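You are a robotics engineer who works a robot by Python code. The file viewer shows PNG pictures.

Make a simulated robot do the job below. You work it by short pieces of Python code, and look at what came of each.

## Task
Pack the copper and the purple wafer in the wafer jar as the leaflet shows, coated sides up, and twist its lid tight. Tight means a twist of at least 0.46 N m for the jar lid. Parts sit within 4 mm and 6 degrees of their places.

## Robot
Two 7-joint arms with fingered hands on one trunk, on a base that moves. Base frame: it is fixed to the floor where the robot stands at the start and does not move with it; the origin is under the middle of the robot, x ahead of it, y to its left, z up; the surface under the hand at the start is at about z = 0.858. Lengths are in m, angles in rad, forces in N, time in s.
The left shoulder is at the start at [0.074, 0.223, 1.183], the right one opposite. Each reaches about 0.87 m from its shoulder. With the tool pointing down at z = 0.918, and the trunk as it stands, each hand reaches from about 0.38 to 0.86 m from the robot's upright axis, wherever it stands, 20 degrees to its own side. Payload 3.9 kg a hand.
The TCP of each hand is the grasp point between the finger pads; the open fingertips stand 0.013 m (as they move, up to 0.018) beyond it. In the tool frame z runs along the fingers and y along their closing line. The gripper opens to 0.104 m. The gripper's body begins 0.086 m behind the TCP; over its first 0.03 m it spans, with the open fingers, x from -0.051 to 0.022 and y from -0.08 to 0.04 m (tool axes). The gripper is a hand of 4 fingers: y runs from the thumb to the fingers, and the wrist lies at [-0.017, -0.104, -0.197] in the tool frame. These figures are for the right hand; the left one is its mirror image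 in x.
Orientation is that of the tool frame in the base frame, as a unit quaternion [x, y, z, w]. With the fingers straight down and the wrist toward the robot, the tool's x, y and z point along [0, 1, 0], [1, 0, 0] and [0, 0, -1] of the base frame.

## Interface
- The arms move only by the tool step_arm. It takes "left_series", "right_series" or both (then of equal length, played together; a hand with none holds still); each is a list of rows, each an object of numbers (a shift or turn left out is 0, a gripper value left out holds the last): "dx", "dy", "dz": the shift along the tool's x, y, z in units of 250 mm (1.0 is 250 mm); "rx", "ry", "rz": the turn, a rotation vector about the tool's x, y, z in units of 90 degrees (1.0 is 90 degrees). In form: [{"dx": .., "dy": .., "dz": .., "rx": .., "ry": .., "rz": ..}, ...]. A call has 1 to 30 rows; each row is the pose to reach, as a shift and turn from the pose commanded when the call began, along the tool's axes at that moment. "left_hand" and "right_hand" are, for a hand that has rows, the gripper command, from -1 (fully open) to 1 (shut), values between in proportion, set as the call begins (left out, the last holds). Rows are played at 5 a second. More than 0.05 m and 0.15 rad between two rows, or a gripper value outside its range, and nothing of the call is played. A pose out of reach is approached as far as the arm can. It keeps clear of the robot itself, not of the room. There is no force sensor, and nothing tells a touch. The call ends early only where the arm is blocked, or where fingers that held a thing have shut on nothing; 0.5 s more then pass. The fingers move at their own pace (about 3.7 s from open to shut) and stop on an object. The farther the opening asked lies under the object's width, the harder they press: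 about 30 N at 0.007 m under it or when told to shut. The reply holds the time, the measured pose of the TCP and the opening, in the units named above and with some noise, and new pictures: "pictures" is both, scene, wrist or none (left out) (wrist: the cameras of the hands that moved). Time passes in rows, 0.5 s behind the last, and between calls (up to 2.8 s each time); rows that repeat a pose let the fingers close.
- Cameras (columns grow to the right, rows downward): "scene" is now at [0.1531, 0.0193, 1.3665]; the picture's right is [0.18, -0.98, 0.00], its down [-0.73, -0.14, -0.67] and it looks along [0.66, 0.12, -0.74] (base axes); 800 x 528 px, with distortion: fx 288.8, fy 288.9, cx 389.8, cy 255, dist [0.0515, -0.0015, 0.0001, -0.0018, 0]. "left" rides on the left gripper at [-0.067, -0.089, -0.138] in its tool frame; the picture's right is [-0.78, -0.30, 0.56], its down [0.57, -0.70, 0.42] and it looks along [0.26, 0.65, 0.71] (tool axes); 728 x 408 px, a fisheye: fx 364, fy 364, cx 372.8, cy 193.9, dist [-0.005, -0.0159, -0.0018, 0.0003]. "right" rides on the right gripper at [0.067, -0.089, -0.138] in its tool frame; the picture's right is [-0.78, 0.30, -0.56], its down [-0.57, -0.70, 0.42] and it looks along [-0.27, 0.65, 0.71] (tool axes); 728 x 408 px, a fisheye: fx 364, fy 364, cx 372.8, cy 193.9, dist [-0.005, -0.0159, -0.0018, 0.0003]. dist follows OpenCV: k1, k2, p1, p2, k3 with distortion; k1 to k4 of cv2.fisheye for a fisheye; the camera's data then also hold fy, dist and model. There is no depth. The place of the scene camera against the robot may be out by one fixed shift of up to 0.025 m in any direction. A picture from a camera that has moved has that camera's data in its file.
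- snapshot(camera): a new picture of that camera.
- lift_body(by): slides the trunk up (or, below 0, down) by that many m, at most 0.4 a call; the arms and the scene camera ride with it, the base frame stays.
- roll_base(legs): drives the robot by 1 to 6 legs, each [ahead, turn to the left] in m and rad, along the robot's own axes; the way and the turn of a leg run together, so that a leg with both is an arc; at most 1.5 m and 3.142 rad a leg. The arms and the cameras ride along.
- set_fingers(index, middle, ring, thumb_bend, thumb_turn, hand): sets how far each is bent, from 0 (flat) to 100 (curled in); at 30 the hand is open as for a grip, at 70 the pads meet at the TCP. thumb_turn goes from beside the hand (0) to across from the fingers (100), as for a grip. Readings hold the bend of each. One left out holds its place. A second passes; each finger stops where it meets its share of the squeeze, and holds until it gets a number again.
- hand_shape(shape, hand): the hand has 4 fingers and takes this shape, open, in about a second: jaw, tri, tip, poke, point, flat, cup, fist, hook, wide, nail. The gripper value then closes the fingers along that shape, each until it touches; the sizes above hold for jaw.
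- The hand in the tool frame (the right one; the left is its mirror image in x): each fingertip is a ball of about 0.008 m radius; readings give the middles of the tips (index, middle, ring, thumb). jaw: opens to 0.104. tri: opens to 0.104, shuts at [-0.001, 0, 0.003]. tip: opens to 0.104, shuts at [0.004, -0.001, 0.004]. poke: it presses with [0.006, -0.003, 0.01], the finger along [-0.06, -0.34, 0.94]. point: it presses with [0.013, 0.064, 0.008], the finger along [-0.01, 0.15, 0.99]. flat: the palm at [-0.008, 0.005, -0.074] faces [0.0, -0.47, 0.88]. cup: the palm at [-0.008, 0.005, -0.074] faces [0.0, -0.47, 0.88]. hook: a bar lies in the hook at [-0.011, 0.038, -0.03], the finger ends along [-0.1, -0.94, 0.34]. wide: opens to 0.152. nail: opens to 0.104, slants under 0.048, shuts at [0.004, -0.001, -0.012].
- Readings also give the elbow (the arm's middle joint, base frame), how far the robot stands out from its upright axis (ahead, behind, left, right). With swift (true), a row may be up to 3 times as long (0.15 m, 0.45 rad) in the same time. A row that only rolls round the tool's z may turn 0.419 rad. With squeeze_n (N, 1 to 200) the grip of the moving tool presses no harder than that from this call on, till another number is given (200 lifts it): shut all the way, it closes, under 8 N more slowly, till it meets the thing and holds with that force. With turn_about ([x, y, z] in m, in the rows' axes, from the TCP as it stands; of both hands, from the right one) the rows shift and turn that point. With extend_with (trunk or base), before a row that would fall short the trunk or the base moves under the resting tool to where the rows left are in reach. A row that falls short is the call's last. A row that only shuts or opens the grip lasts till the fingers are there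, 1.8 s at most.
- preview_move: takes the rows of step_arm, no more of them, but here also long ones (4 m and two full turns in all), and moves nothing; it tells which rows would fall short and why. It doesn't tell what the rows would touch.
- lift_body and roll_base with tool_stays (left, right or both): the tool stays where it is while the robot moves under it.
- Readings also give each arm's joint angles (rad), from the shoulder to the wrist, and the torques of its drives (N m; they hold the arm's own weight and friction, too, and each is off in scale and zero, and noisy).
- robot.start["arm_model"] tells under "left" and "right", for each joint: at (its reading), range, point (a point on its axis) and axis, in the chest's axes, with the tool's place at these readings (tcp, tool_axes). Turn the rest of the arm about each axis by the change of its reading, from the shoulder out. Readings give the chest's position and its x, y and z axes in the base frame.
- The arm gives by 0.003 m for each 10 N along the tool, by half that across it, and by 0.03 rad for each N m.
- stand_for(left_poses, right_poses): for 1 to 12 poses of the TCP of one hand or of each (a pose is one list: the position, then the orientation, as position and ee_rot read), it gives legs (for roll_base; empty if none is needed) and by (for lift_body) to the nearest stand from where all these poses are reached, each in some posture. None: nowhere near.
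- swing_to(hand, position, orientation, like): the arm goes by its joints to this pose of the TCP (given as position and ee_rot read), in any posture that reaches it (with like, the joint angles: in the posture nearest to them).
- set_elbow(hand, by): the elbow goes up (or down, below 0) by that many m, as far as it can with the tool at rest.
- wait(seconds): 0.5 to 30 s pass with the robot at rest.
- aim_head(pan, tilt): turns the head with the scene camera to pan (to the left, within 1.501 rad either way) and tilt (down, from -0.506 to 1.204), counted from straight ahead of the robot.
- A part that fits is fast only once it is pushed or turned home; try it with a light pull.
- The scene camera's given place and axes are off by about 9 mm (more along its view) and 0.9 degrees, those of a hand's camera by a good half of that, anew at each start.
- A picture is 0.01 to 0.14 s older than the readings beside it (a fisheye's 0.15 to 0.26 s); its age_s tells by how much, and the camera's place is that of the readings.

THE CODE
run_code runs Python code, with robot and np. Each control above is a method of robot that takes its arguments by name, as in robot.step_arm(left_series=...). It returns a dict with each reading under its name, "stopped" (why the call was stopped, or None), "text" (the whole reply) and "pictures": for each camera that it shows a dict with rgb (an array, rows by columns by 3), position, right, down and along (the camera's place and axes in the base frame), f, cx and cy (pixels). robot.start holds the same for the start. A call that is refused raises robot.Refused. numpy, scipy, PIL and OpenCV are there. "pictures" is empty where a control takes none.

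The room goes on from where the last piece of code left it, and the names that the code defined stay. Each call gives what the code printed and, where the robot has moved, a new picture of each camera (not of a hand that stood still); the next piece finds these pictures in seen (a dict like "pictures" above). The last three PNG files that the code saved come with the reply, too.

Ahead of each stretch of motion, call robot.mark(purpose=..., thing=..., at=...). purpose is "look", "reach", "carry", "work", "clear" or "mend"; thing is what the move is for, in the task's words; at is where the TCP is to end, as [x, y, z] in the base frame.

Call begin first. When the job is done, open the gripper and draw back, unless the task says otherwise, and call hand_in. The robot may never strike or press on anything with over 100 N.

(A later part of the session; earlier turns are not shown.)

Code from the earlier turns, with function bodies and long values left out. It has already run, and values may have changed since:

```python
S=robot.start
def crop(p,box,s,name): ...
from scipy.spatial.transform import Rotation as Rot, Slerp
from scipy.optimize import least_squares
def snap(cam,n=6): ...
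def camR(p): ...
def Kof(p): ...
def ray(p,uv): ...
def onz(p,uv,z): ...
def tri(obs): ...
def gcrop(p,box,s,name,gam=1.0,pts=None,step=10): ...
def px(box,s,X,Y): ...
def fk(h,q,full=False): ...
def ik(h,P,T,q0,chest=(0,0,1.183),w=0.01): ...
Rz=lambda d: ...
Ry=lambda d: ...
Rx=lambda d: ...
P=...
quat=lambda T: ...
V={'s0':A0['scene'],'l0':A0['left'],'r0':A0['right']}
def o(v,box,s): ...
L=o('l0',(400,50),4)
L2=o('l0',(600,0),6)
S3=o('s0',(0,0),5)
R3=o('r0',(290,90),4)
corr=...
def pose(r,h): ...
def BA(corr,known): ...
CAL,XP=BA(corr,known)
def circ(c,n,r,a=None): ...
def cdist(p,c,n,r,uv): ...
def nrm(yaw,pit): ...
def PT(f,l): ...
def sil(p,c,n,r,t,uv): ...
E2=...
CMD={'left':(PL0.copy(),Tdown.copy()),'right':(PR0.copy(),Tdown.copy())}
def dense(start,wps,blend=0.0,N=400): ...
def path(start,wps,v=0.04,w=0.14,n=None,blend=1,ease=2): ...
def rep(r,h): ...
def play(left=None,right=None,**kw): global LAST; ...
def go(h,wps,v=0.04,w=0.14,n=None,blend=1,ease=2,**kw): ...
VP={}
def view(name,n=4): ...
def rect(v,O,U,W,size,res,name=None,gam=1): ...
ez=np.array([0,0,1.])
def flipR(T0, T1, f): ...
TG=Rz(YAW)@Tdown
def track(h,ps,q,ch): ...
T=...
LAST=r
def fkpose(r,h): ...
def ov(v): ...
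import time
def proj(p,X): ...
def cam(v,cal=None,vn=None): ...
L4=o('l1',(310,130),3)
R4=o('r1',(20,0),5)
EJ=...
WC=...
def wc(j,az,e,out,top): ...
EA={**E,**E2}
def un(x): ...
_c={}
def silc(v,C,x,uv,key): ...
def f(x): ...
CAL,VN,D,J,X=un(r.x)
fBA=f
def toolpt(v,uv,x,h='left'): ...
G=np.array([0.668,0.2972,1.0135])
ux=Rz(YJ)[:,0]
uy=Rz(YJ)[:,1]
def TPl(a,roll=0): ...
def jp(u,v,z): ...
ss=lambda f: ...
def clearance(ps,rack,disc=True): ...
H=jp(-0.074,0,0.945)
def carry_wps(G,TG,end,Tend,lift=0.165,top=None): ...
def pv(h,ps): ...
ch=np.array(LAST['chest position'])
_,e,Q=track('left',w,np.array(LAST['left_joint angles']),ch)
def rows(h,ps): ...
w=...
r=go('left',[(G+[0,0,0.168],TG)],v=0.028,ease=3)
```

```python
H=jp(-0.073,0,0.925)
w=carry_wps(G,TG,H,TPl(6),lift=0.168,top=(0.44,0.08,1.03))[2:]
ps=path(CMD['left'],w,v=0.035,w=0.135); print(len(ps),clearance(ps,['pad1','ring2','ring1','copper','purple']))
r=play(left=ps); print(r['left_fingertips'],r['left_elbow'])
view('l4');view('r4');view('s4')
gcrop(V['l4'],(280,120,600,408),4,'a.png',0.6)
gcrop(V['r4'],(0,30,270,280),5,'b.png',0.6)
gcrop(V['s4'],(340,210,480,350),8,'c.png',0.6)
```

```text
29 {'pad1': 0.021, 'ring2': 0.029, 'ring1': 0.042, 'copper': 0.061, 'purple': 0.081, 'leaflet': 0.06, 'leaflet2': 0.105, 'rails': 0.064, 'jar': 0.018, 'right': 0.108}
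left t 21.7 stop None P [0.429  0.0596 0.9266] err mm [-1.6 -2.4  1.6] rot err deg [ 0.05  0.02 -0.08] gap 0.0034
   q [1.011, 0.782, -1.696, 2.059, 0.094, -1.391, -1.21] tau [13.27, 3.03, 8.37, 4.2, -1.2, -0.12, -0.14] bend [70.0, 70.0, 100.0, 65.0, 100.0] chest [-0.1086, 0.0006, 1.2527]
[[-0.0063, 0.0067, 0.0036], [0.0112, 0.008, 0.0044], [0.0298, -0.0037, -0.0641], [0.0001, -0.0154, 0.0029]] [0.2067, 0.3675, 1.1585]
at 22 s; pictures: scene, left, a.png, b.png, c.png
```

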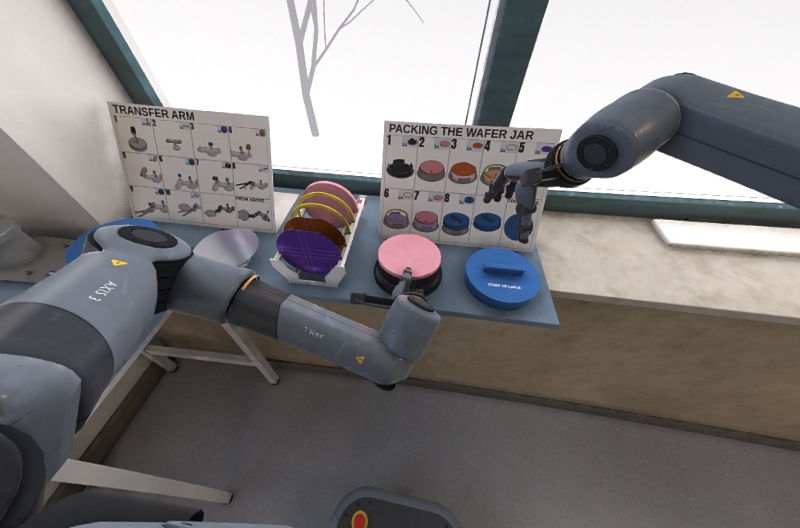

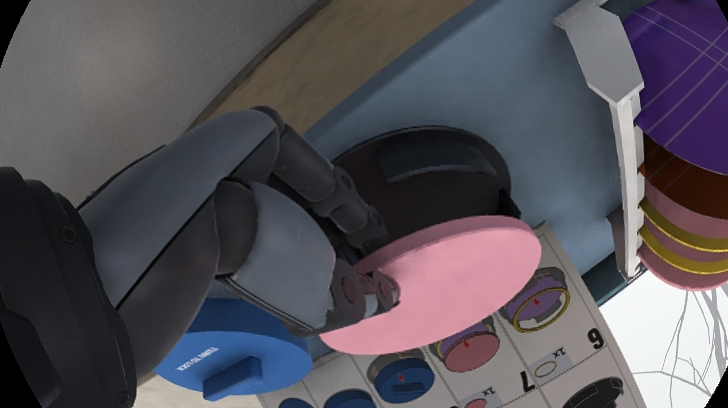

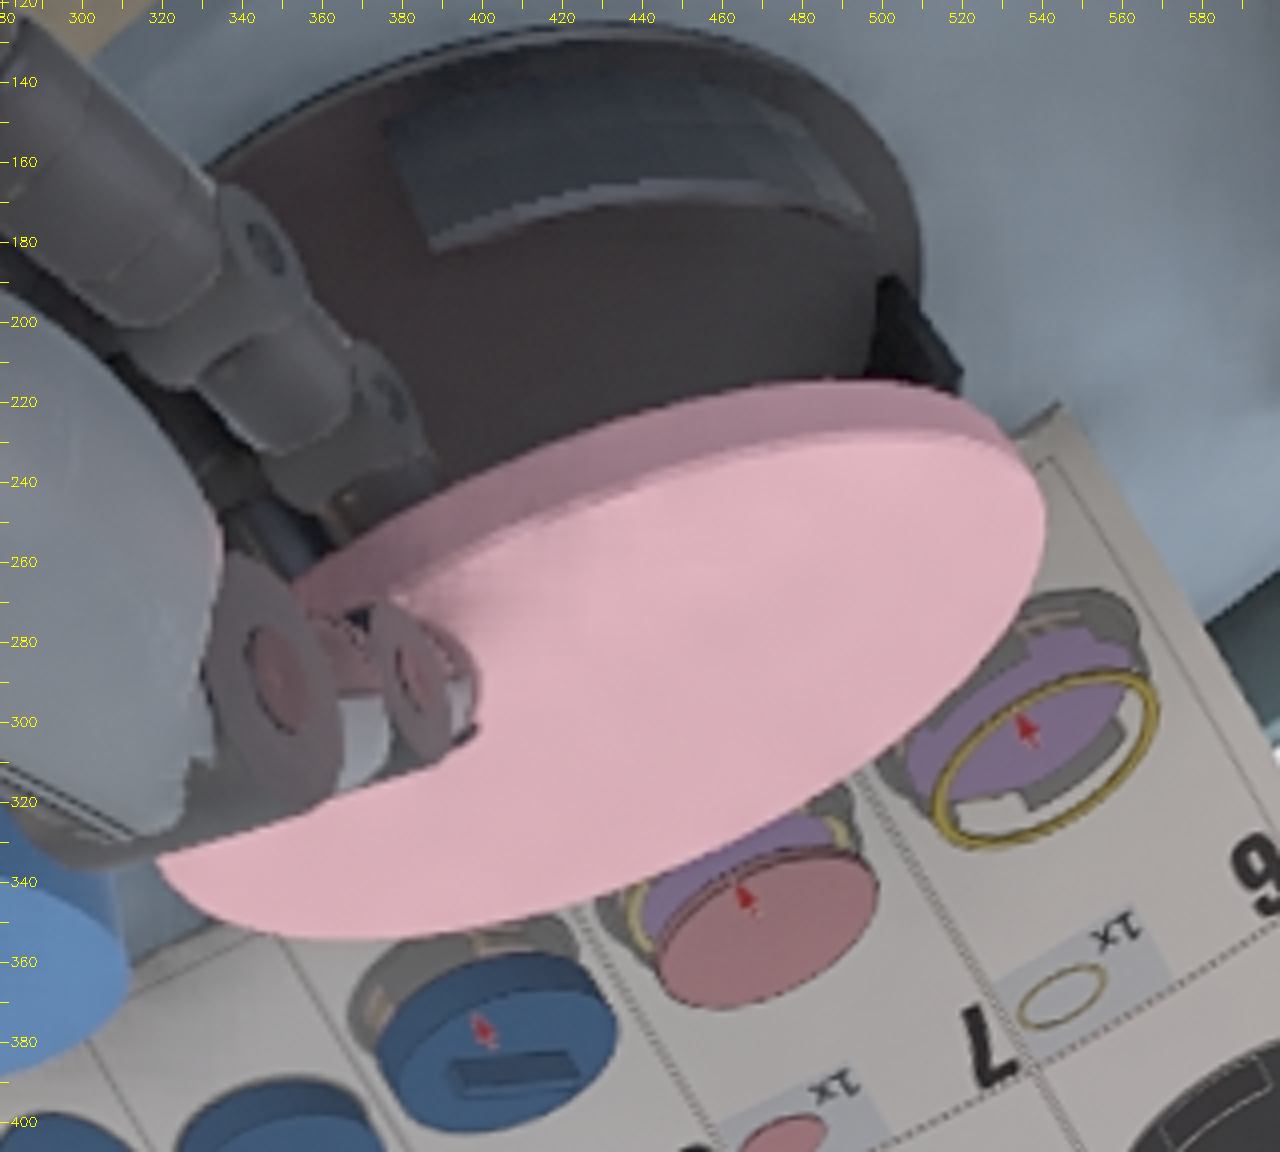

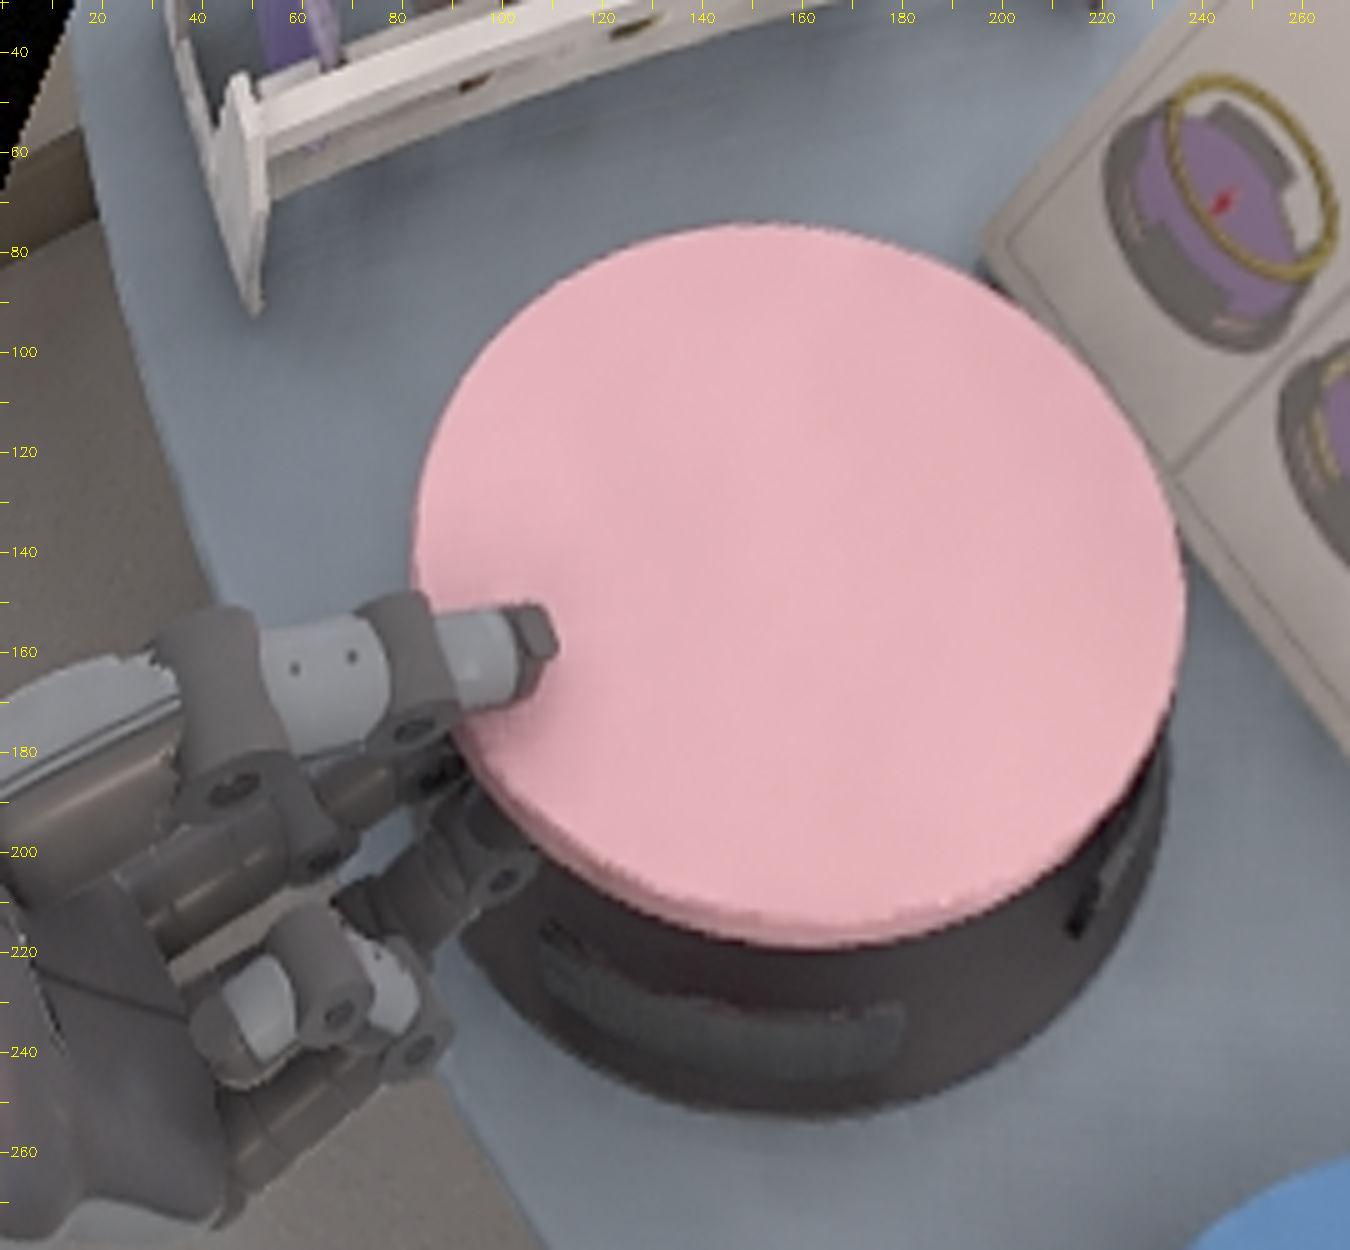

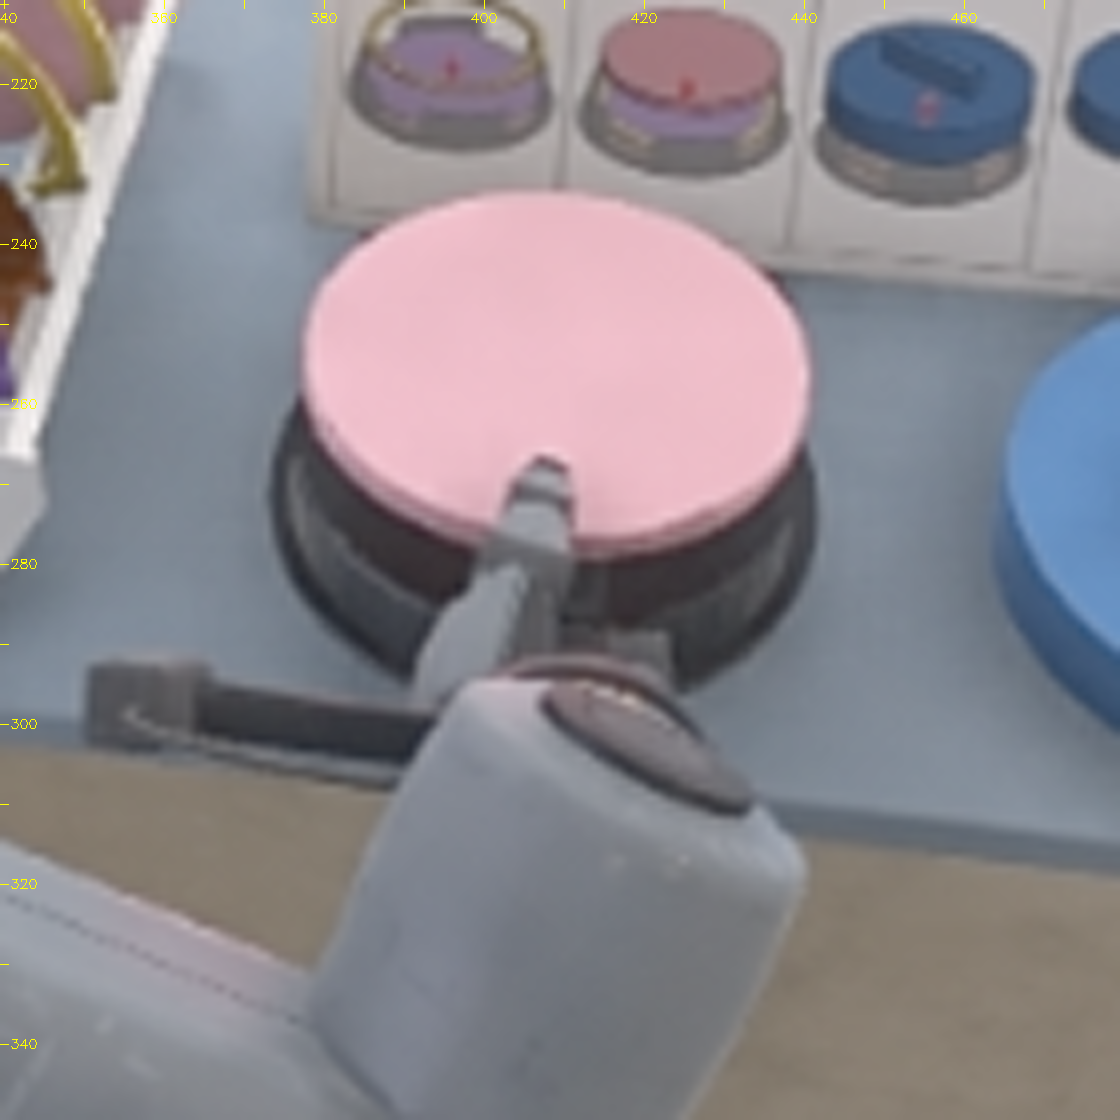

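```python
L5=o('l4',(280,120),4);R5=o('r4',(0,30),5);S5=o('s4',(340,210),8);L6=o('l2',(290,120),4);L7=o('l3',(290,150),4)
corr['leafBL']+=[L5(1062,408),R5(981,246),S5(308,215)];corr['leafin']+=[L5(1052,456),R5(1006,242)];corr['leaf67']+=[R5(1171,472)]
corr['rackFRb']+=[R5(255,315)];corr['leafrear']+=[L6(936,38),L7(1046,202)]
corr['arr6']=[L5(1026,728),R5(1221,204),S5(451,69),L4(1042,264),R4(1119,360),L(804,111)]
corr['arr7']=[L5(745,898),S5(687,90),L4(1209,99),L2(217,284),R3(92,456)]
corr['arr8']=[L5(483,1030),S5(928,108),L2(390,130),R3(328,611)]
EJ+=[PT(L5,[(215,158),(300,105),(400,60),(500,31),(600,19),(700,27),(790,58),(860,110),(905,180),(922,250)]),
     PT(R5,[(475,957),(540,1020),(620,1072),(720,1108),(820,1119),(920,1101),(1020,1051),(1100,975),(1150,885),(1170,780)]),
     PT(S5,[(278,440),(270,500),(285,570),(330,630),(390,677),(720,678),(770,632),(808,570),(818,510)])]
WC+=[(L5(431,238),135,1,1,1),(L5(434,252),135,1,0,1),(L5(384,122),135,1,1,0),(L5(873,218),135,-1,1,1),(L5(962,372),45,1,1,1),(L5(893,275),45,1,1,0),(L5(878,280),45,1,0,0),(R5(1074,936),-45,-1,.5,0),(R5(1100,886),-45,-1,.5,1),(R5(900,1005),225,1,.5,1),(R5(546,922),225,-1,.5,1)]
EA['held']=[PT(L5,[(320,563),(400,511),(500,456),(600,418),(700,392),(800,380),(880,381),(970,406),(1025,460),(1046,520),(1030,590),(960,680),(860,768),(740,840),(620,892),(480,929),(350,941),(250,928),(185,895)]),
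 PT(R5,[(412,560),(425,470),(470,375),(560,287),(660,238),(770,221),(880,240),(1000,296),(1100,385),(1160,480),(1187,590),(1168,710),(1100,830),(1000,906),(900,942),(800,947),(700,930),(600,884),(520,820),(470,755)]),
 PT(S5,[(302,360),(322,280),(390,223),(470,196),(550,190),(640,206),(720,242),(785,305),(810,380),(795,460),(740,520),(660,553),(600,558),(450,536),(370,490),(320,430)])]
E2['pad1'].append(PT(L6,[(180,1050),(215,1003),(330,930),(480,847),(640,769),(800,704),(950,660),(1040,647),(1100,660),(1138,712),(182,1100),(210,1145),(470,1128),(640,1062),(820,975),(960,890),(1060,815)]))
D['held']=np.r_[jp(0,0,.922),0,np.radians(84),.075,.0065]
names=['purple','copper','ring1','ring2','pad1','pad2','held']; views=['s0','s1','s3','s4','l0','l1','l2','l3','l4','r0','r1','r4']; ks=list(corr)
def hn(a,b): n=np.array([a,b,1.]); return n/np.linalg.norm(n)
D['held'][3:5]=[.1,0]
def silc(v,C,x,uv,key):
    kk=(key,v,C['position'].tobytes(),C['R'].tobytes(),x.tobytes())
    if kk not in _c:
        if len(_c)>20000: _c.clear()
        _c[kk]=sil(C,x[:3]-[0,0,.0015],ez,x[3],.003,uv) if key=='jar' else sil(C,x[:3],(hn if key=='held' else nrm)(x[3],x[4]),x[5],x[6],uv)
    return _c[kk]
_c.clear()
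OB={v:([i for i,k in enumerate(ks) for w,uv in corr[k] if w==v],np.array([uv for k in ks for w,uv in corr[k] if w==v])) for v in views}
x0=np.r_[CAL['s'],CAL['l'],CAL['r'],np.concatenate([VN.get(v,np.zeros(6)) for v in views]),np.concatenate([D[k] for k in names]),J,np.ravel([tri([(cam(v),uv) for v,uv in corr[k]])[0] for k in ks])]
t=time.time(); r=least_squares(fBA,x0,loss='soft_l1',x_scale=0.01,max_nfev=40); print(time.time()-t,r.fun.std(),r.status)
CAL,VN,D,J,X=un(r.x); XP.update(zip(ks,X))
print(CAL);print({v:VN[v] for v in ['l4','r4','s4','l1','l2']});print('jar',J,np.degrees(J[4:6]))
for k in D: print(k,D[k],np.degrees(D[k][3:5]),'top',circ(D[k][:3],nrm(*D[k][3:5]),D[k][5],[0])[0])
for k in ['leafBL','l2BR','leafrear','rackFRb']: print(k,XP[k])
P,T=pose(LAST,'left'); print('held in tool',T.T@(D['held'][:3]-P),T.T@hn(*D['held'][3:5]),'fk',fkpose(LAST,'left')[0])
for n,uv,x in [('PIP',L5(265,248),-0.019),('DIP',L5(390,398),-0.016),('mPIP',R5(505,880),0.021),('rPIP',R5(420,1049),0.042),('rDIP',R5(340,1012),0.04)]: print(n,toolpt(*uv,x))
print('edge',onz(cam('l4'),[[345,94],[400,52],[476,3]],.856),onz(cam('r4'),[R5(215,590)[1],R5(540,1230)[1]],.856))
```

```text
Traceback (most recent call last):
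  File "code22", line 29, in <module>
    t=time.time(); r=least_squares(fBA,x0,loss='soft_l1',x_scale=0.01,max_nfev=40); print(time.time()-t,r.fun.std(),r.status)
                     ~~~~~~~~~~~~~^^^^^^^^^^^^^^^^^^^^^^^^^^^^^^^^^^^^^^^^^^^^^^^^
  File "code13", line 69, in f
    cal,vn,d,j,X=un(x); C={v:cam(v,cal,vn) for v in views}; res=[]
                 ~~^^^
  File "code13", line 59, in un
    return {'s':x[:6],'l':x[6:12],'r':x[12:18]},vn,d,x[i:i+9],x[i+9:].reshape(-1,3)
                                                              ~~~~~~~~~~~~~~~^^^^^^
ValueError: cannot reshape array of size 109 into shape (3)
at 22 s; pictures: none, as the robot has not moved
```

```python
def un(x):
    i=18; vn={v:x[i+6*n:i+6*n+6] for n,v in enumerate(views)}; i+=6*len(views)
    d={k:x[i+7*n:i+7*n+7] for n,k in enumerate(names)}; i+=7*len(names)
    return {'s':x[:6],'l':x[6:12],'r':x[12:18]},vn,d,x[i:i+9],x[i+9:].reshape(-1,3)
t=time.time(); r=least_squares(fBA,x0,loss='soft_l1',x_scale=0.01,max_nfev=40); print(time.time()-t,r.fun.std(),r.status)
CAL,VN,D,J,X=un(r.x); XP.update(zip(ks,X))
print(CAL);print({v:VN[v] for v in ['l4','r4','s4','l1','l2']});print('jar',J,np.degrees(J[4:6]))
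for k in D: print(k,D[k],np.degrees(D[k][3:5]),'top',circ(D[k][:3],nrm(*D[k][3:5]),D[k][5],[0])[0])
for k in ['leafBL','l2BR','leafrear','rackFRb']: print(k,XP[k])
P,T=pose(LAST,'left'); print('held in tool',T.T@(D['held'][:3]-P),T.T@hn(*D['held'][3:5]),'fk',fkpose(LAST,'left')[0])
for n,uv,x in [('PIP',L5(265,248),-0.019),('DIP',L5(390,398),-0.016),('mPIP',R5(505,880),0.021),('rPIP',R5(420,1049),0.042),('rDIP',R5(340,1012),0.04)]: print(n,toolpt(*uv,x))
print('edge',onz(cam('l4'),[[345,94],[400,52],[476,3]],.856),onz(cam('r4'),[R5(215,590)[1],R5(540,1230)[1]],.856))
print([ (v,np.round(proj(cam(v),wc(J,*a))[0]-uv,1).tolist()) for (v,uv),*a in WC[-11:]])
```

```text
10.579617023468018 0.834363290208995 3
{'s': array([ 0.003 ,  0.0077,  0.0068, -0.0119,  0.0132, -0.0066]), 'l': array([ 0.0046, -0.001 , -0.0038, -0.0005,  0.0008, -0.0029]), 'r': array([ 0.0023,  0.0023, -0.0029,  0.0017,  0.0004,  0.0018])}
{'l4': array([ 0.0012,  0.0006,  0.0003,  0.001 ,  0.0002, -0.0001]), 'r4': array([-0.0005,  0.0026, -0.0003, -0.0001,  0.0012,  0.    ]), 's4': array([ 0.0004, -0.0001, -0.0002, -0.0001, -0.0004,  0.    ]), 'l1': array([-0.    ,  0.0004,  0.0001,  0.0002,  0.0004, -0.0001]), 'l2': array([-0.0013,  0.0009, -0.0001, -0.0002, -0.0006, -0.0006])}
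jar [0.503  0.0643 0.8578 0.088  0.0368 0.4697 0.0777 0.0026 0.0282] [ 2.1079 26.9125]
purple [ 0.4437  0.2888  0.945   0.0424 -0.0089  0.0745  0.001 ] [ 2.4275 -0.5099] top [0.4444 0.2888 1.0195]
copper [0.4875 0.2902 0.9446 0.0416 0.0218 0.0744 0.001 ] [2.3825 1.2468] top [0.4859 0.2902 1.019 ]
ring1 [ 0.5326  0.2918  0.9433  0.0381 -0.0026  0.0749  0.0029] [ 2.1816 -0.1499] top [0.5328 0.2918 1.0182]
ring2 [0.5782 0.2935 0.9439 0.0357 0.0447 0.075  0.0033] [2.045  2.5632] top [0.5748 0.2934 1.0188]
pad1 [ 0.6219  0.2956  0.9422  0.0464 -0.0181  0.0754  0.007 ] [ 2.66   -1.0386] top [0.6233 0.2956 1.0176]
pad2 [ 0.6649  0.2968  0.9409  0.045  -0.0465  0.0763  0.005 ] [ 2.5762 -2.6663] top [0.6685 0.2969 1.0171]
held [ 0.499   0.0633  0.9239  0.0712 -0.0132  0.0756  0.0081] [ 4.0789 -0.7566] top [0.5    0.0634 0.9995]
leafBL [0.6092 0.1633 0.8567]
l2BR [0.5768 0.4569 0.8553]
leafrear [0.8032 0.1705 0.8551]
rackFRb [0.4239 0.2274 0.8525]
held in tool [-0.0011 -0.0046  0.07  ] [ 0.0148 -0.9993 -0.0345] fk [0.4312 0.0613 0.9269]
PIP [-0.019   0.02   -0.0356]
DIP [-0.016   0.0133 -0.0099]
mPIP [ 0.021   0.0133 -0.0066]
rPIP [ 0.042   0.0058 -0.0362]
rDIP [ 0.04   -0.0191 -0.0487]
edge [[0.3847 0.0949 0.856 ]
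 [0.3839 0.1321 0.856 ]
 [0.3849 0.1824 0.856 ]] [[ 0.3931  0.1558  0.856 ]
 [ 0.4005 -0.0032  0.856 ]]
[('l4', [0.3, 0.1]), ('l4', [0.9, -0.2]), ('l4', [-0.4, 0.1]), ('l4', [0.2, 1.3]), ('l4', [0.0, -0.1]), ('l4', [-0.4, -0.7]), ('l4', [0.4, -0.7]), ('r4', [-0.6, -0.0]), ('r4', [-0.1, -0.8]), ('r4', [0.6, 0.8]), ('r4', [0.2, 0.2])]
at 22 s; pictures: none, as the robot has not moved
```

```python
VP['l0']=VP['s0']=VP['r0']=dict(r=S)
print('open mPIP',toolpt(*S3(897,537),0.001),'mDIP',toolpt(*S3(905,640),0.002),'rDIP',toolpt(*S3(858,630),0.026),'rPIP',toolpt(*S3(775,535),0.024))
gcrop(V['r4'],(30,150,130,275),10,'a.png',0.4)
gcrop(V['l4'],(260,120,410,290),7,'b.png',0.4)
gcrop(V['s0'],(120,60,220,160),11,'c.png',0.45)
```

```text
open mPIP [ 0.001   0.0605 -0.0439] mDIP [ 0.002   0.0459 -0.0215] rDIP [ 0.026   0.0562 -0.0177] rPIP [ 0.024   0.0461 -0.0473]
at 22 s; pictures: a.png, b.png, c.png
```

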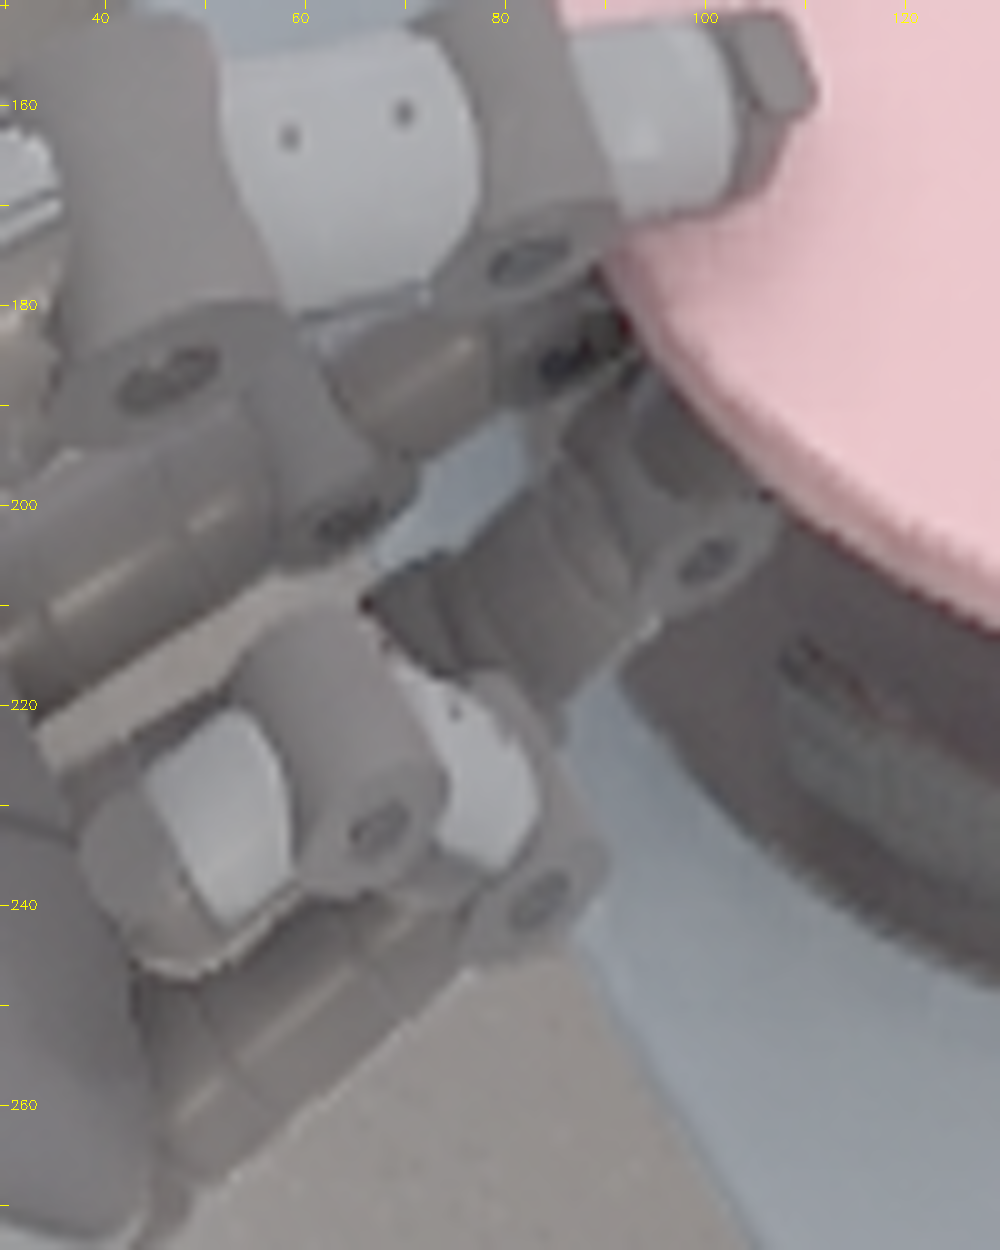

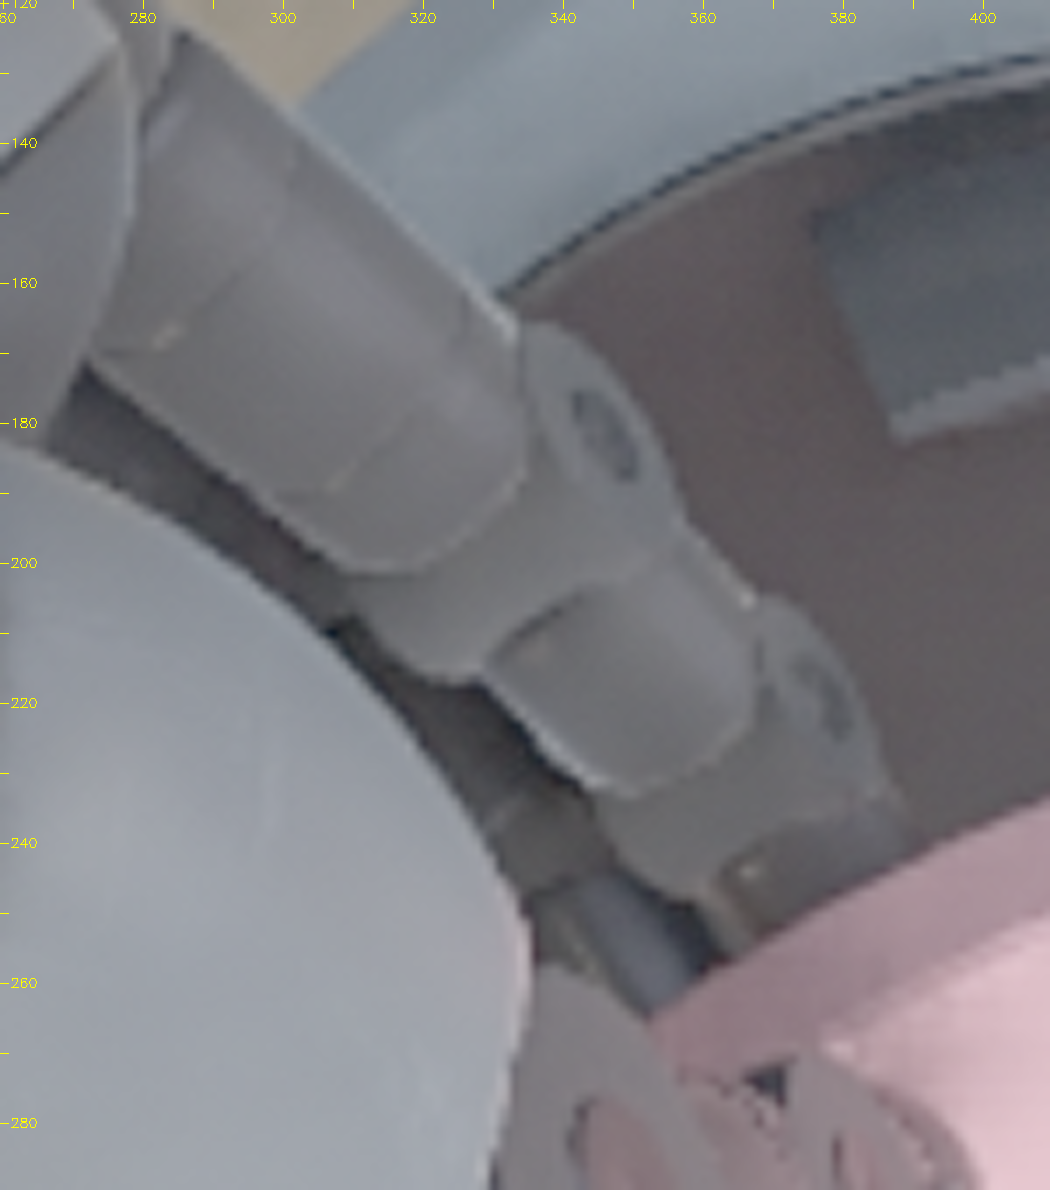

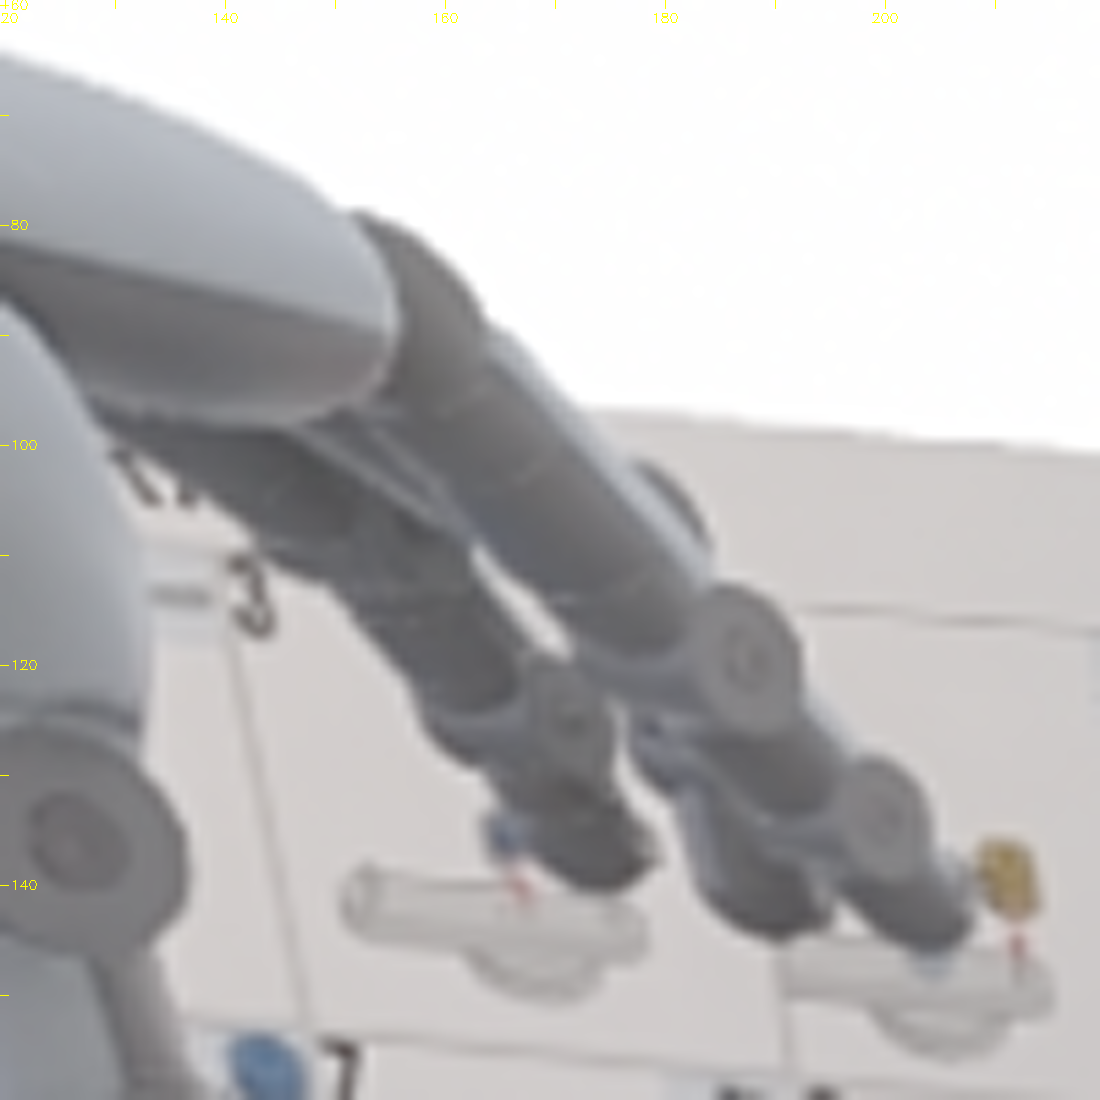

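```python
P,T=pose(LAST,'left'); P=np.array([0.4303,0.0608,0.9267])
R6=o('r4',(30,150),10)
def tp(v,uv,x):
    c=cam(v); o_=T.T@(c['position']-P); d=T.T@ray(c,uv)[0]; return o_+d*(x-o_[0])/d[0]
print('iPIP',tp(*R6(345,525),0.0),'iDIP',tp(*R6(575,355),0.001),'mDIP',tp(*R6(708,560),0.020),'tIP',tp(*R6(528,257),0.011))
dip=tp(*R6(708,560),0.020)
pts=[]
for a,c in zip([10,25,40,55],[(255,0,0),(0,255,0),(0,128,255),(255,255,0)]):
    pip=dip+0.030*np.array([0,np.sin(np.radians(a)),-np.cos(np.radians(a))]); print(a,pip)
    X=np.vstack([circ(pip,[1,0,0],.009),circ(pip-[.02,0,0],[1,0,0],.009,np.arange(0,360,15.)),np.linspace(dip,pip,30)])
    pts.append((X,c))
gcrop(V['r4'],(30,150,130,275),9,'a.png',0.4,[(proj(cam('r4'),P+X@T.T),c) for X,c in pts])
gcrop(V['l3'],(260,120,410,290),7,'b.png',0.4,[(proj(cam('l4'),P+X@T.T),c) for X,c in pts])
gcrop(V['l4'],(280,0,520,180),5,'c.png',0.7,[(proj(cam('l4'),[jp(-.106,v,z) for v in np.linspace(0,.15,20) for z in(.856,.846,.836)]),(255,0,0))])
```

```text
iPIP [ 0.      0.0234 -0.0353] iDIP [ 0.001   0.0136 -0.0102] mDIP [ 0.02    0.0225 -0.0059] tIP [ 0.011  -0.0244 -0.0194]
10 [ 0.02    0.0277 -0.0354]
25 [ 0.02    0.0352 -0.033 ]
40 [ 0.02    0.0418 -0.0288]
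55 [ 0.02    0.0471 -0.0231]
at 22 s; pictures: a.png, b.png, c.png
```

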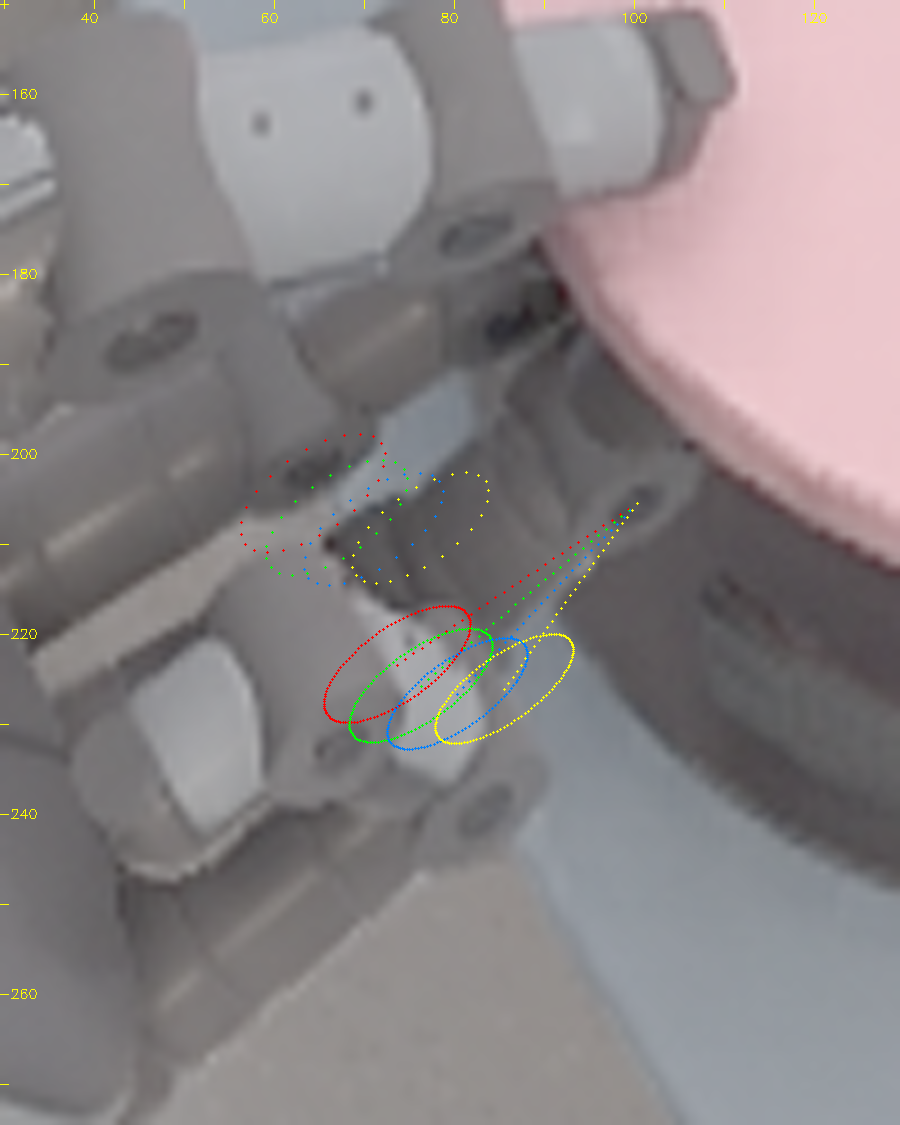

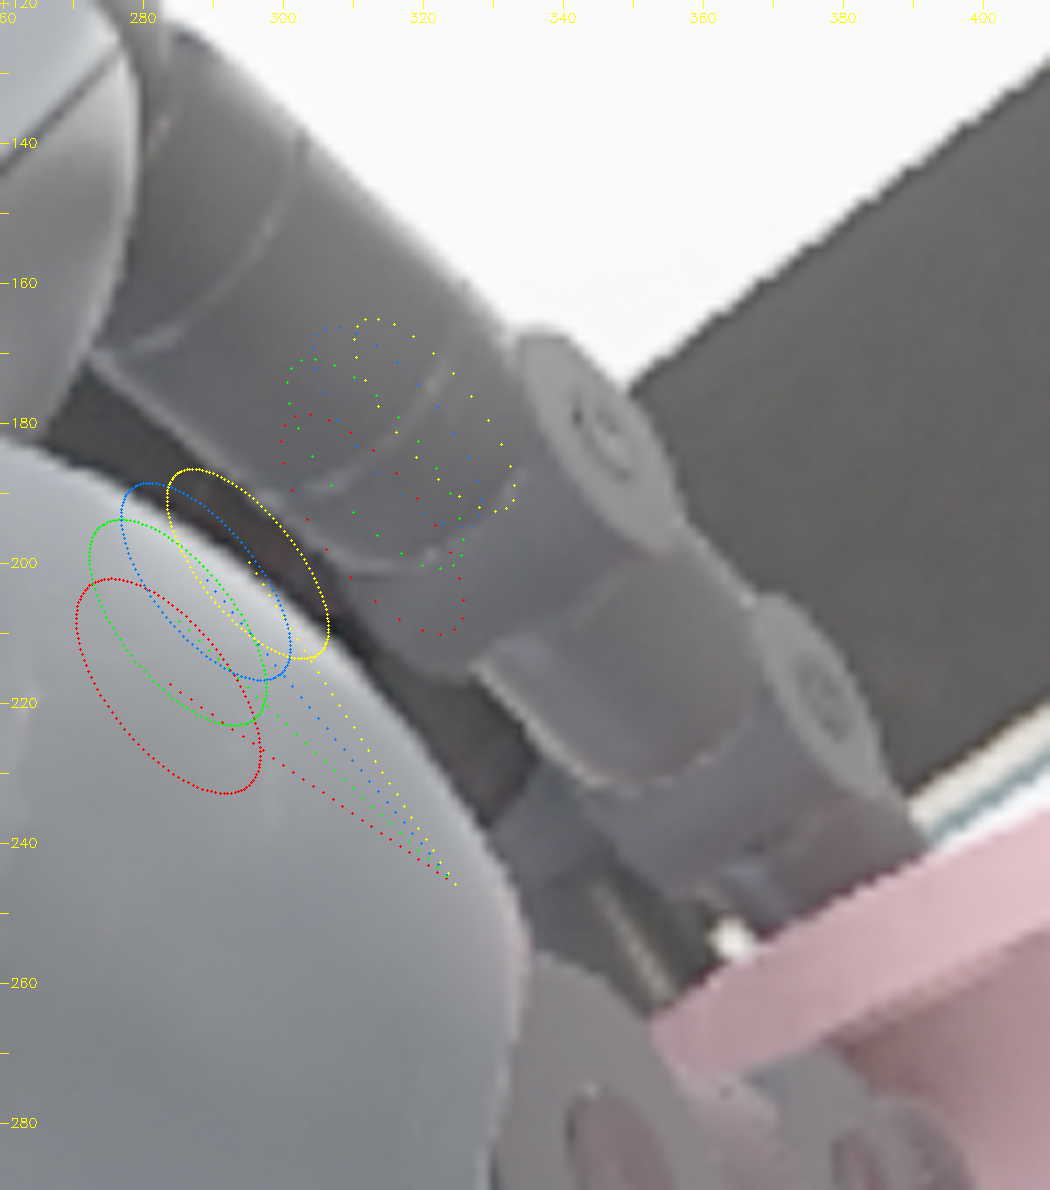

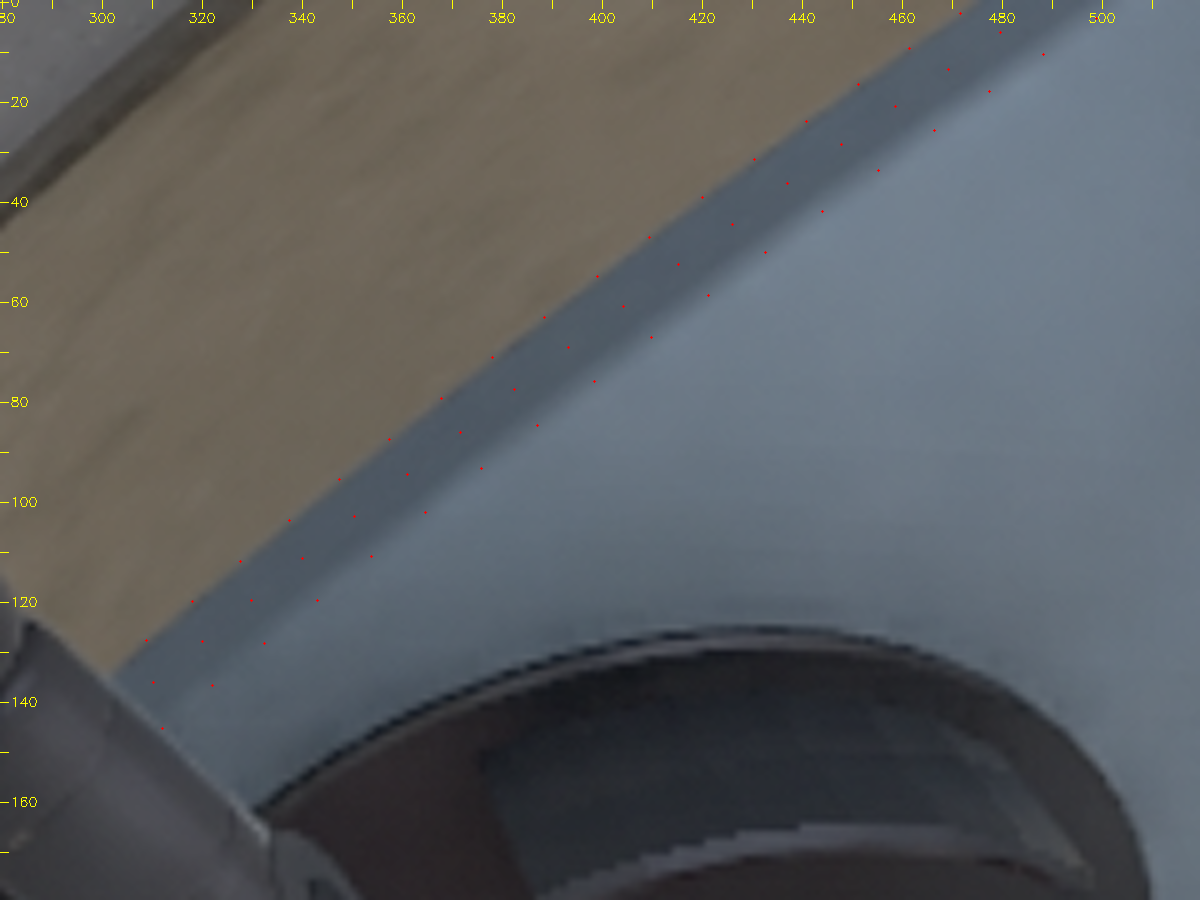

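```python
JC=np.array([J[0],J[1],0]); ZF=0.858
CMD['left']=(np.array([0.430,0.0606,0.9268]),CMD['left'][1])
P,T=CMD['left']; ct=T.T@(D['held'][:3]-P); nt=T.T@hn(*D['held'][3:5]); print(ct,nt)
BALL=np.array([0.002,0.0074,0.004])
def tojar(X): X=np.array(X); return np.stack([(X-JC)@ux,(X-JC)@uy,X[...,2]-ZF],-1)*1000
def place_pose(ct,nt,th,tilt,ufar,zfar,v=0.0,R=0.075,roll=0):
    # hand pose that puts the disc's lowest far edge at (ufar, zfar) with the disc tilted by tilt
    a=tilt
    for i in range(3):
        T=TPl(a,roll); n=T@nt; a+=tilt-np.degrees(np.arctan2(n@ux,n[2]))
    T=TPl(a,roll); n=T@nt; f_=ux-n*(ux@n); f_/=np.linalg.norm(f_)
    far=T@ct+R*f_-n*th/2
    return jp(ufar-far@ux,v-(T@ct)@uy,zfar-far[2]),T,a
def ballpose(u,v,z,a): T=TPl(a); return jp(u,v,z)-T@BALL,T
P1,T1,a1=place_pose(ct,nt,0.007,17,0.074,ZF+0.0005,v=0.0005); print(a1,tojar(P1),tojar(P1+T1@BALL))
vb=(P1+T1@BALL-JC)@uy
pv('left',[(P1,T1),ballpose(-.069,vb,.873,38),ballpose(-.095,vb,.873,45),ballpose(-.12,vb,.93,40)])
Pm,Tm,_=place_pose(ct,nt,0.007,8,0.0735,ZF+0.034,v=0.0005)
r=go('left',[(Pm,Tm),(P1,T1)],v=0.008,w=0.04)
print(r['left_fingertips'])
view('l5');view('r5')
gcrop(V['l5'],(280,150,600,400),4,'a.png',0.55)
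gcrop(V['r5'],(30,60,260,270),5,'b.png',0.55)
```

```text
[-0.0001 -0.0043  0.069 ] [ 0.0159 -0.9993 -0.0342]
18.959863606058875 [-63.3218   0.4296  44.0962] [-61.9431  -1.5704  35.7981]
every row is in reach
left t 23.4 stop None P [0.441  0.063  0.9009] err mm [ 1.3  0.7 -1.2] rot err deg [-0.07 -0.07  0.14] gap 0.0036
   q [1.04, 0.796, -1.623, 2.025, 0.396, -1.288, -1.339] tau [14.36, 3.34, 8.85, 3.64, -1.14, 0.0, -0.14] bend [69.0, 70.0, 100.0, 65.0, 100.0] chest [-0.1089, 0.0007, 1.2527]
[[-0.0072, 0.0067, 0.0048], [0.0112, 0.008, 0.0044], [0.0298, -0.0037, -0.0641], [0.0001, -0.0154, 0.0029]]
at 23 s; pictures: scene, left, a.png, b.png
```

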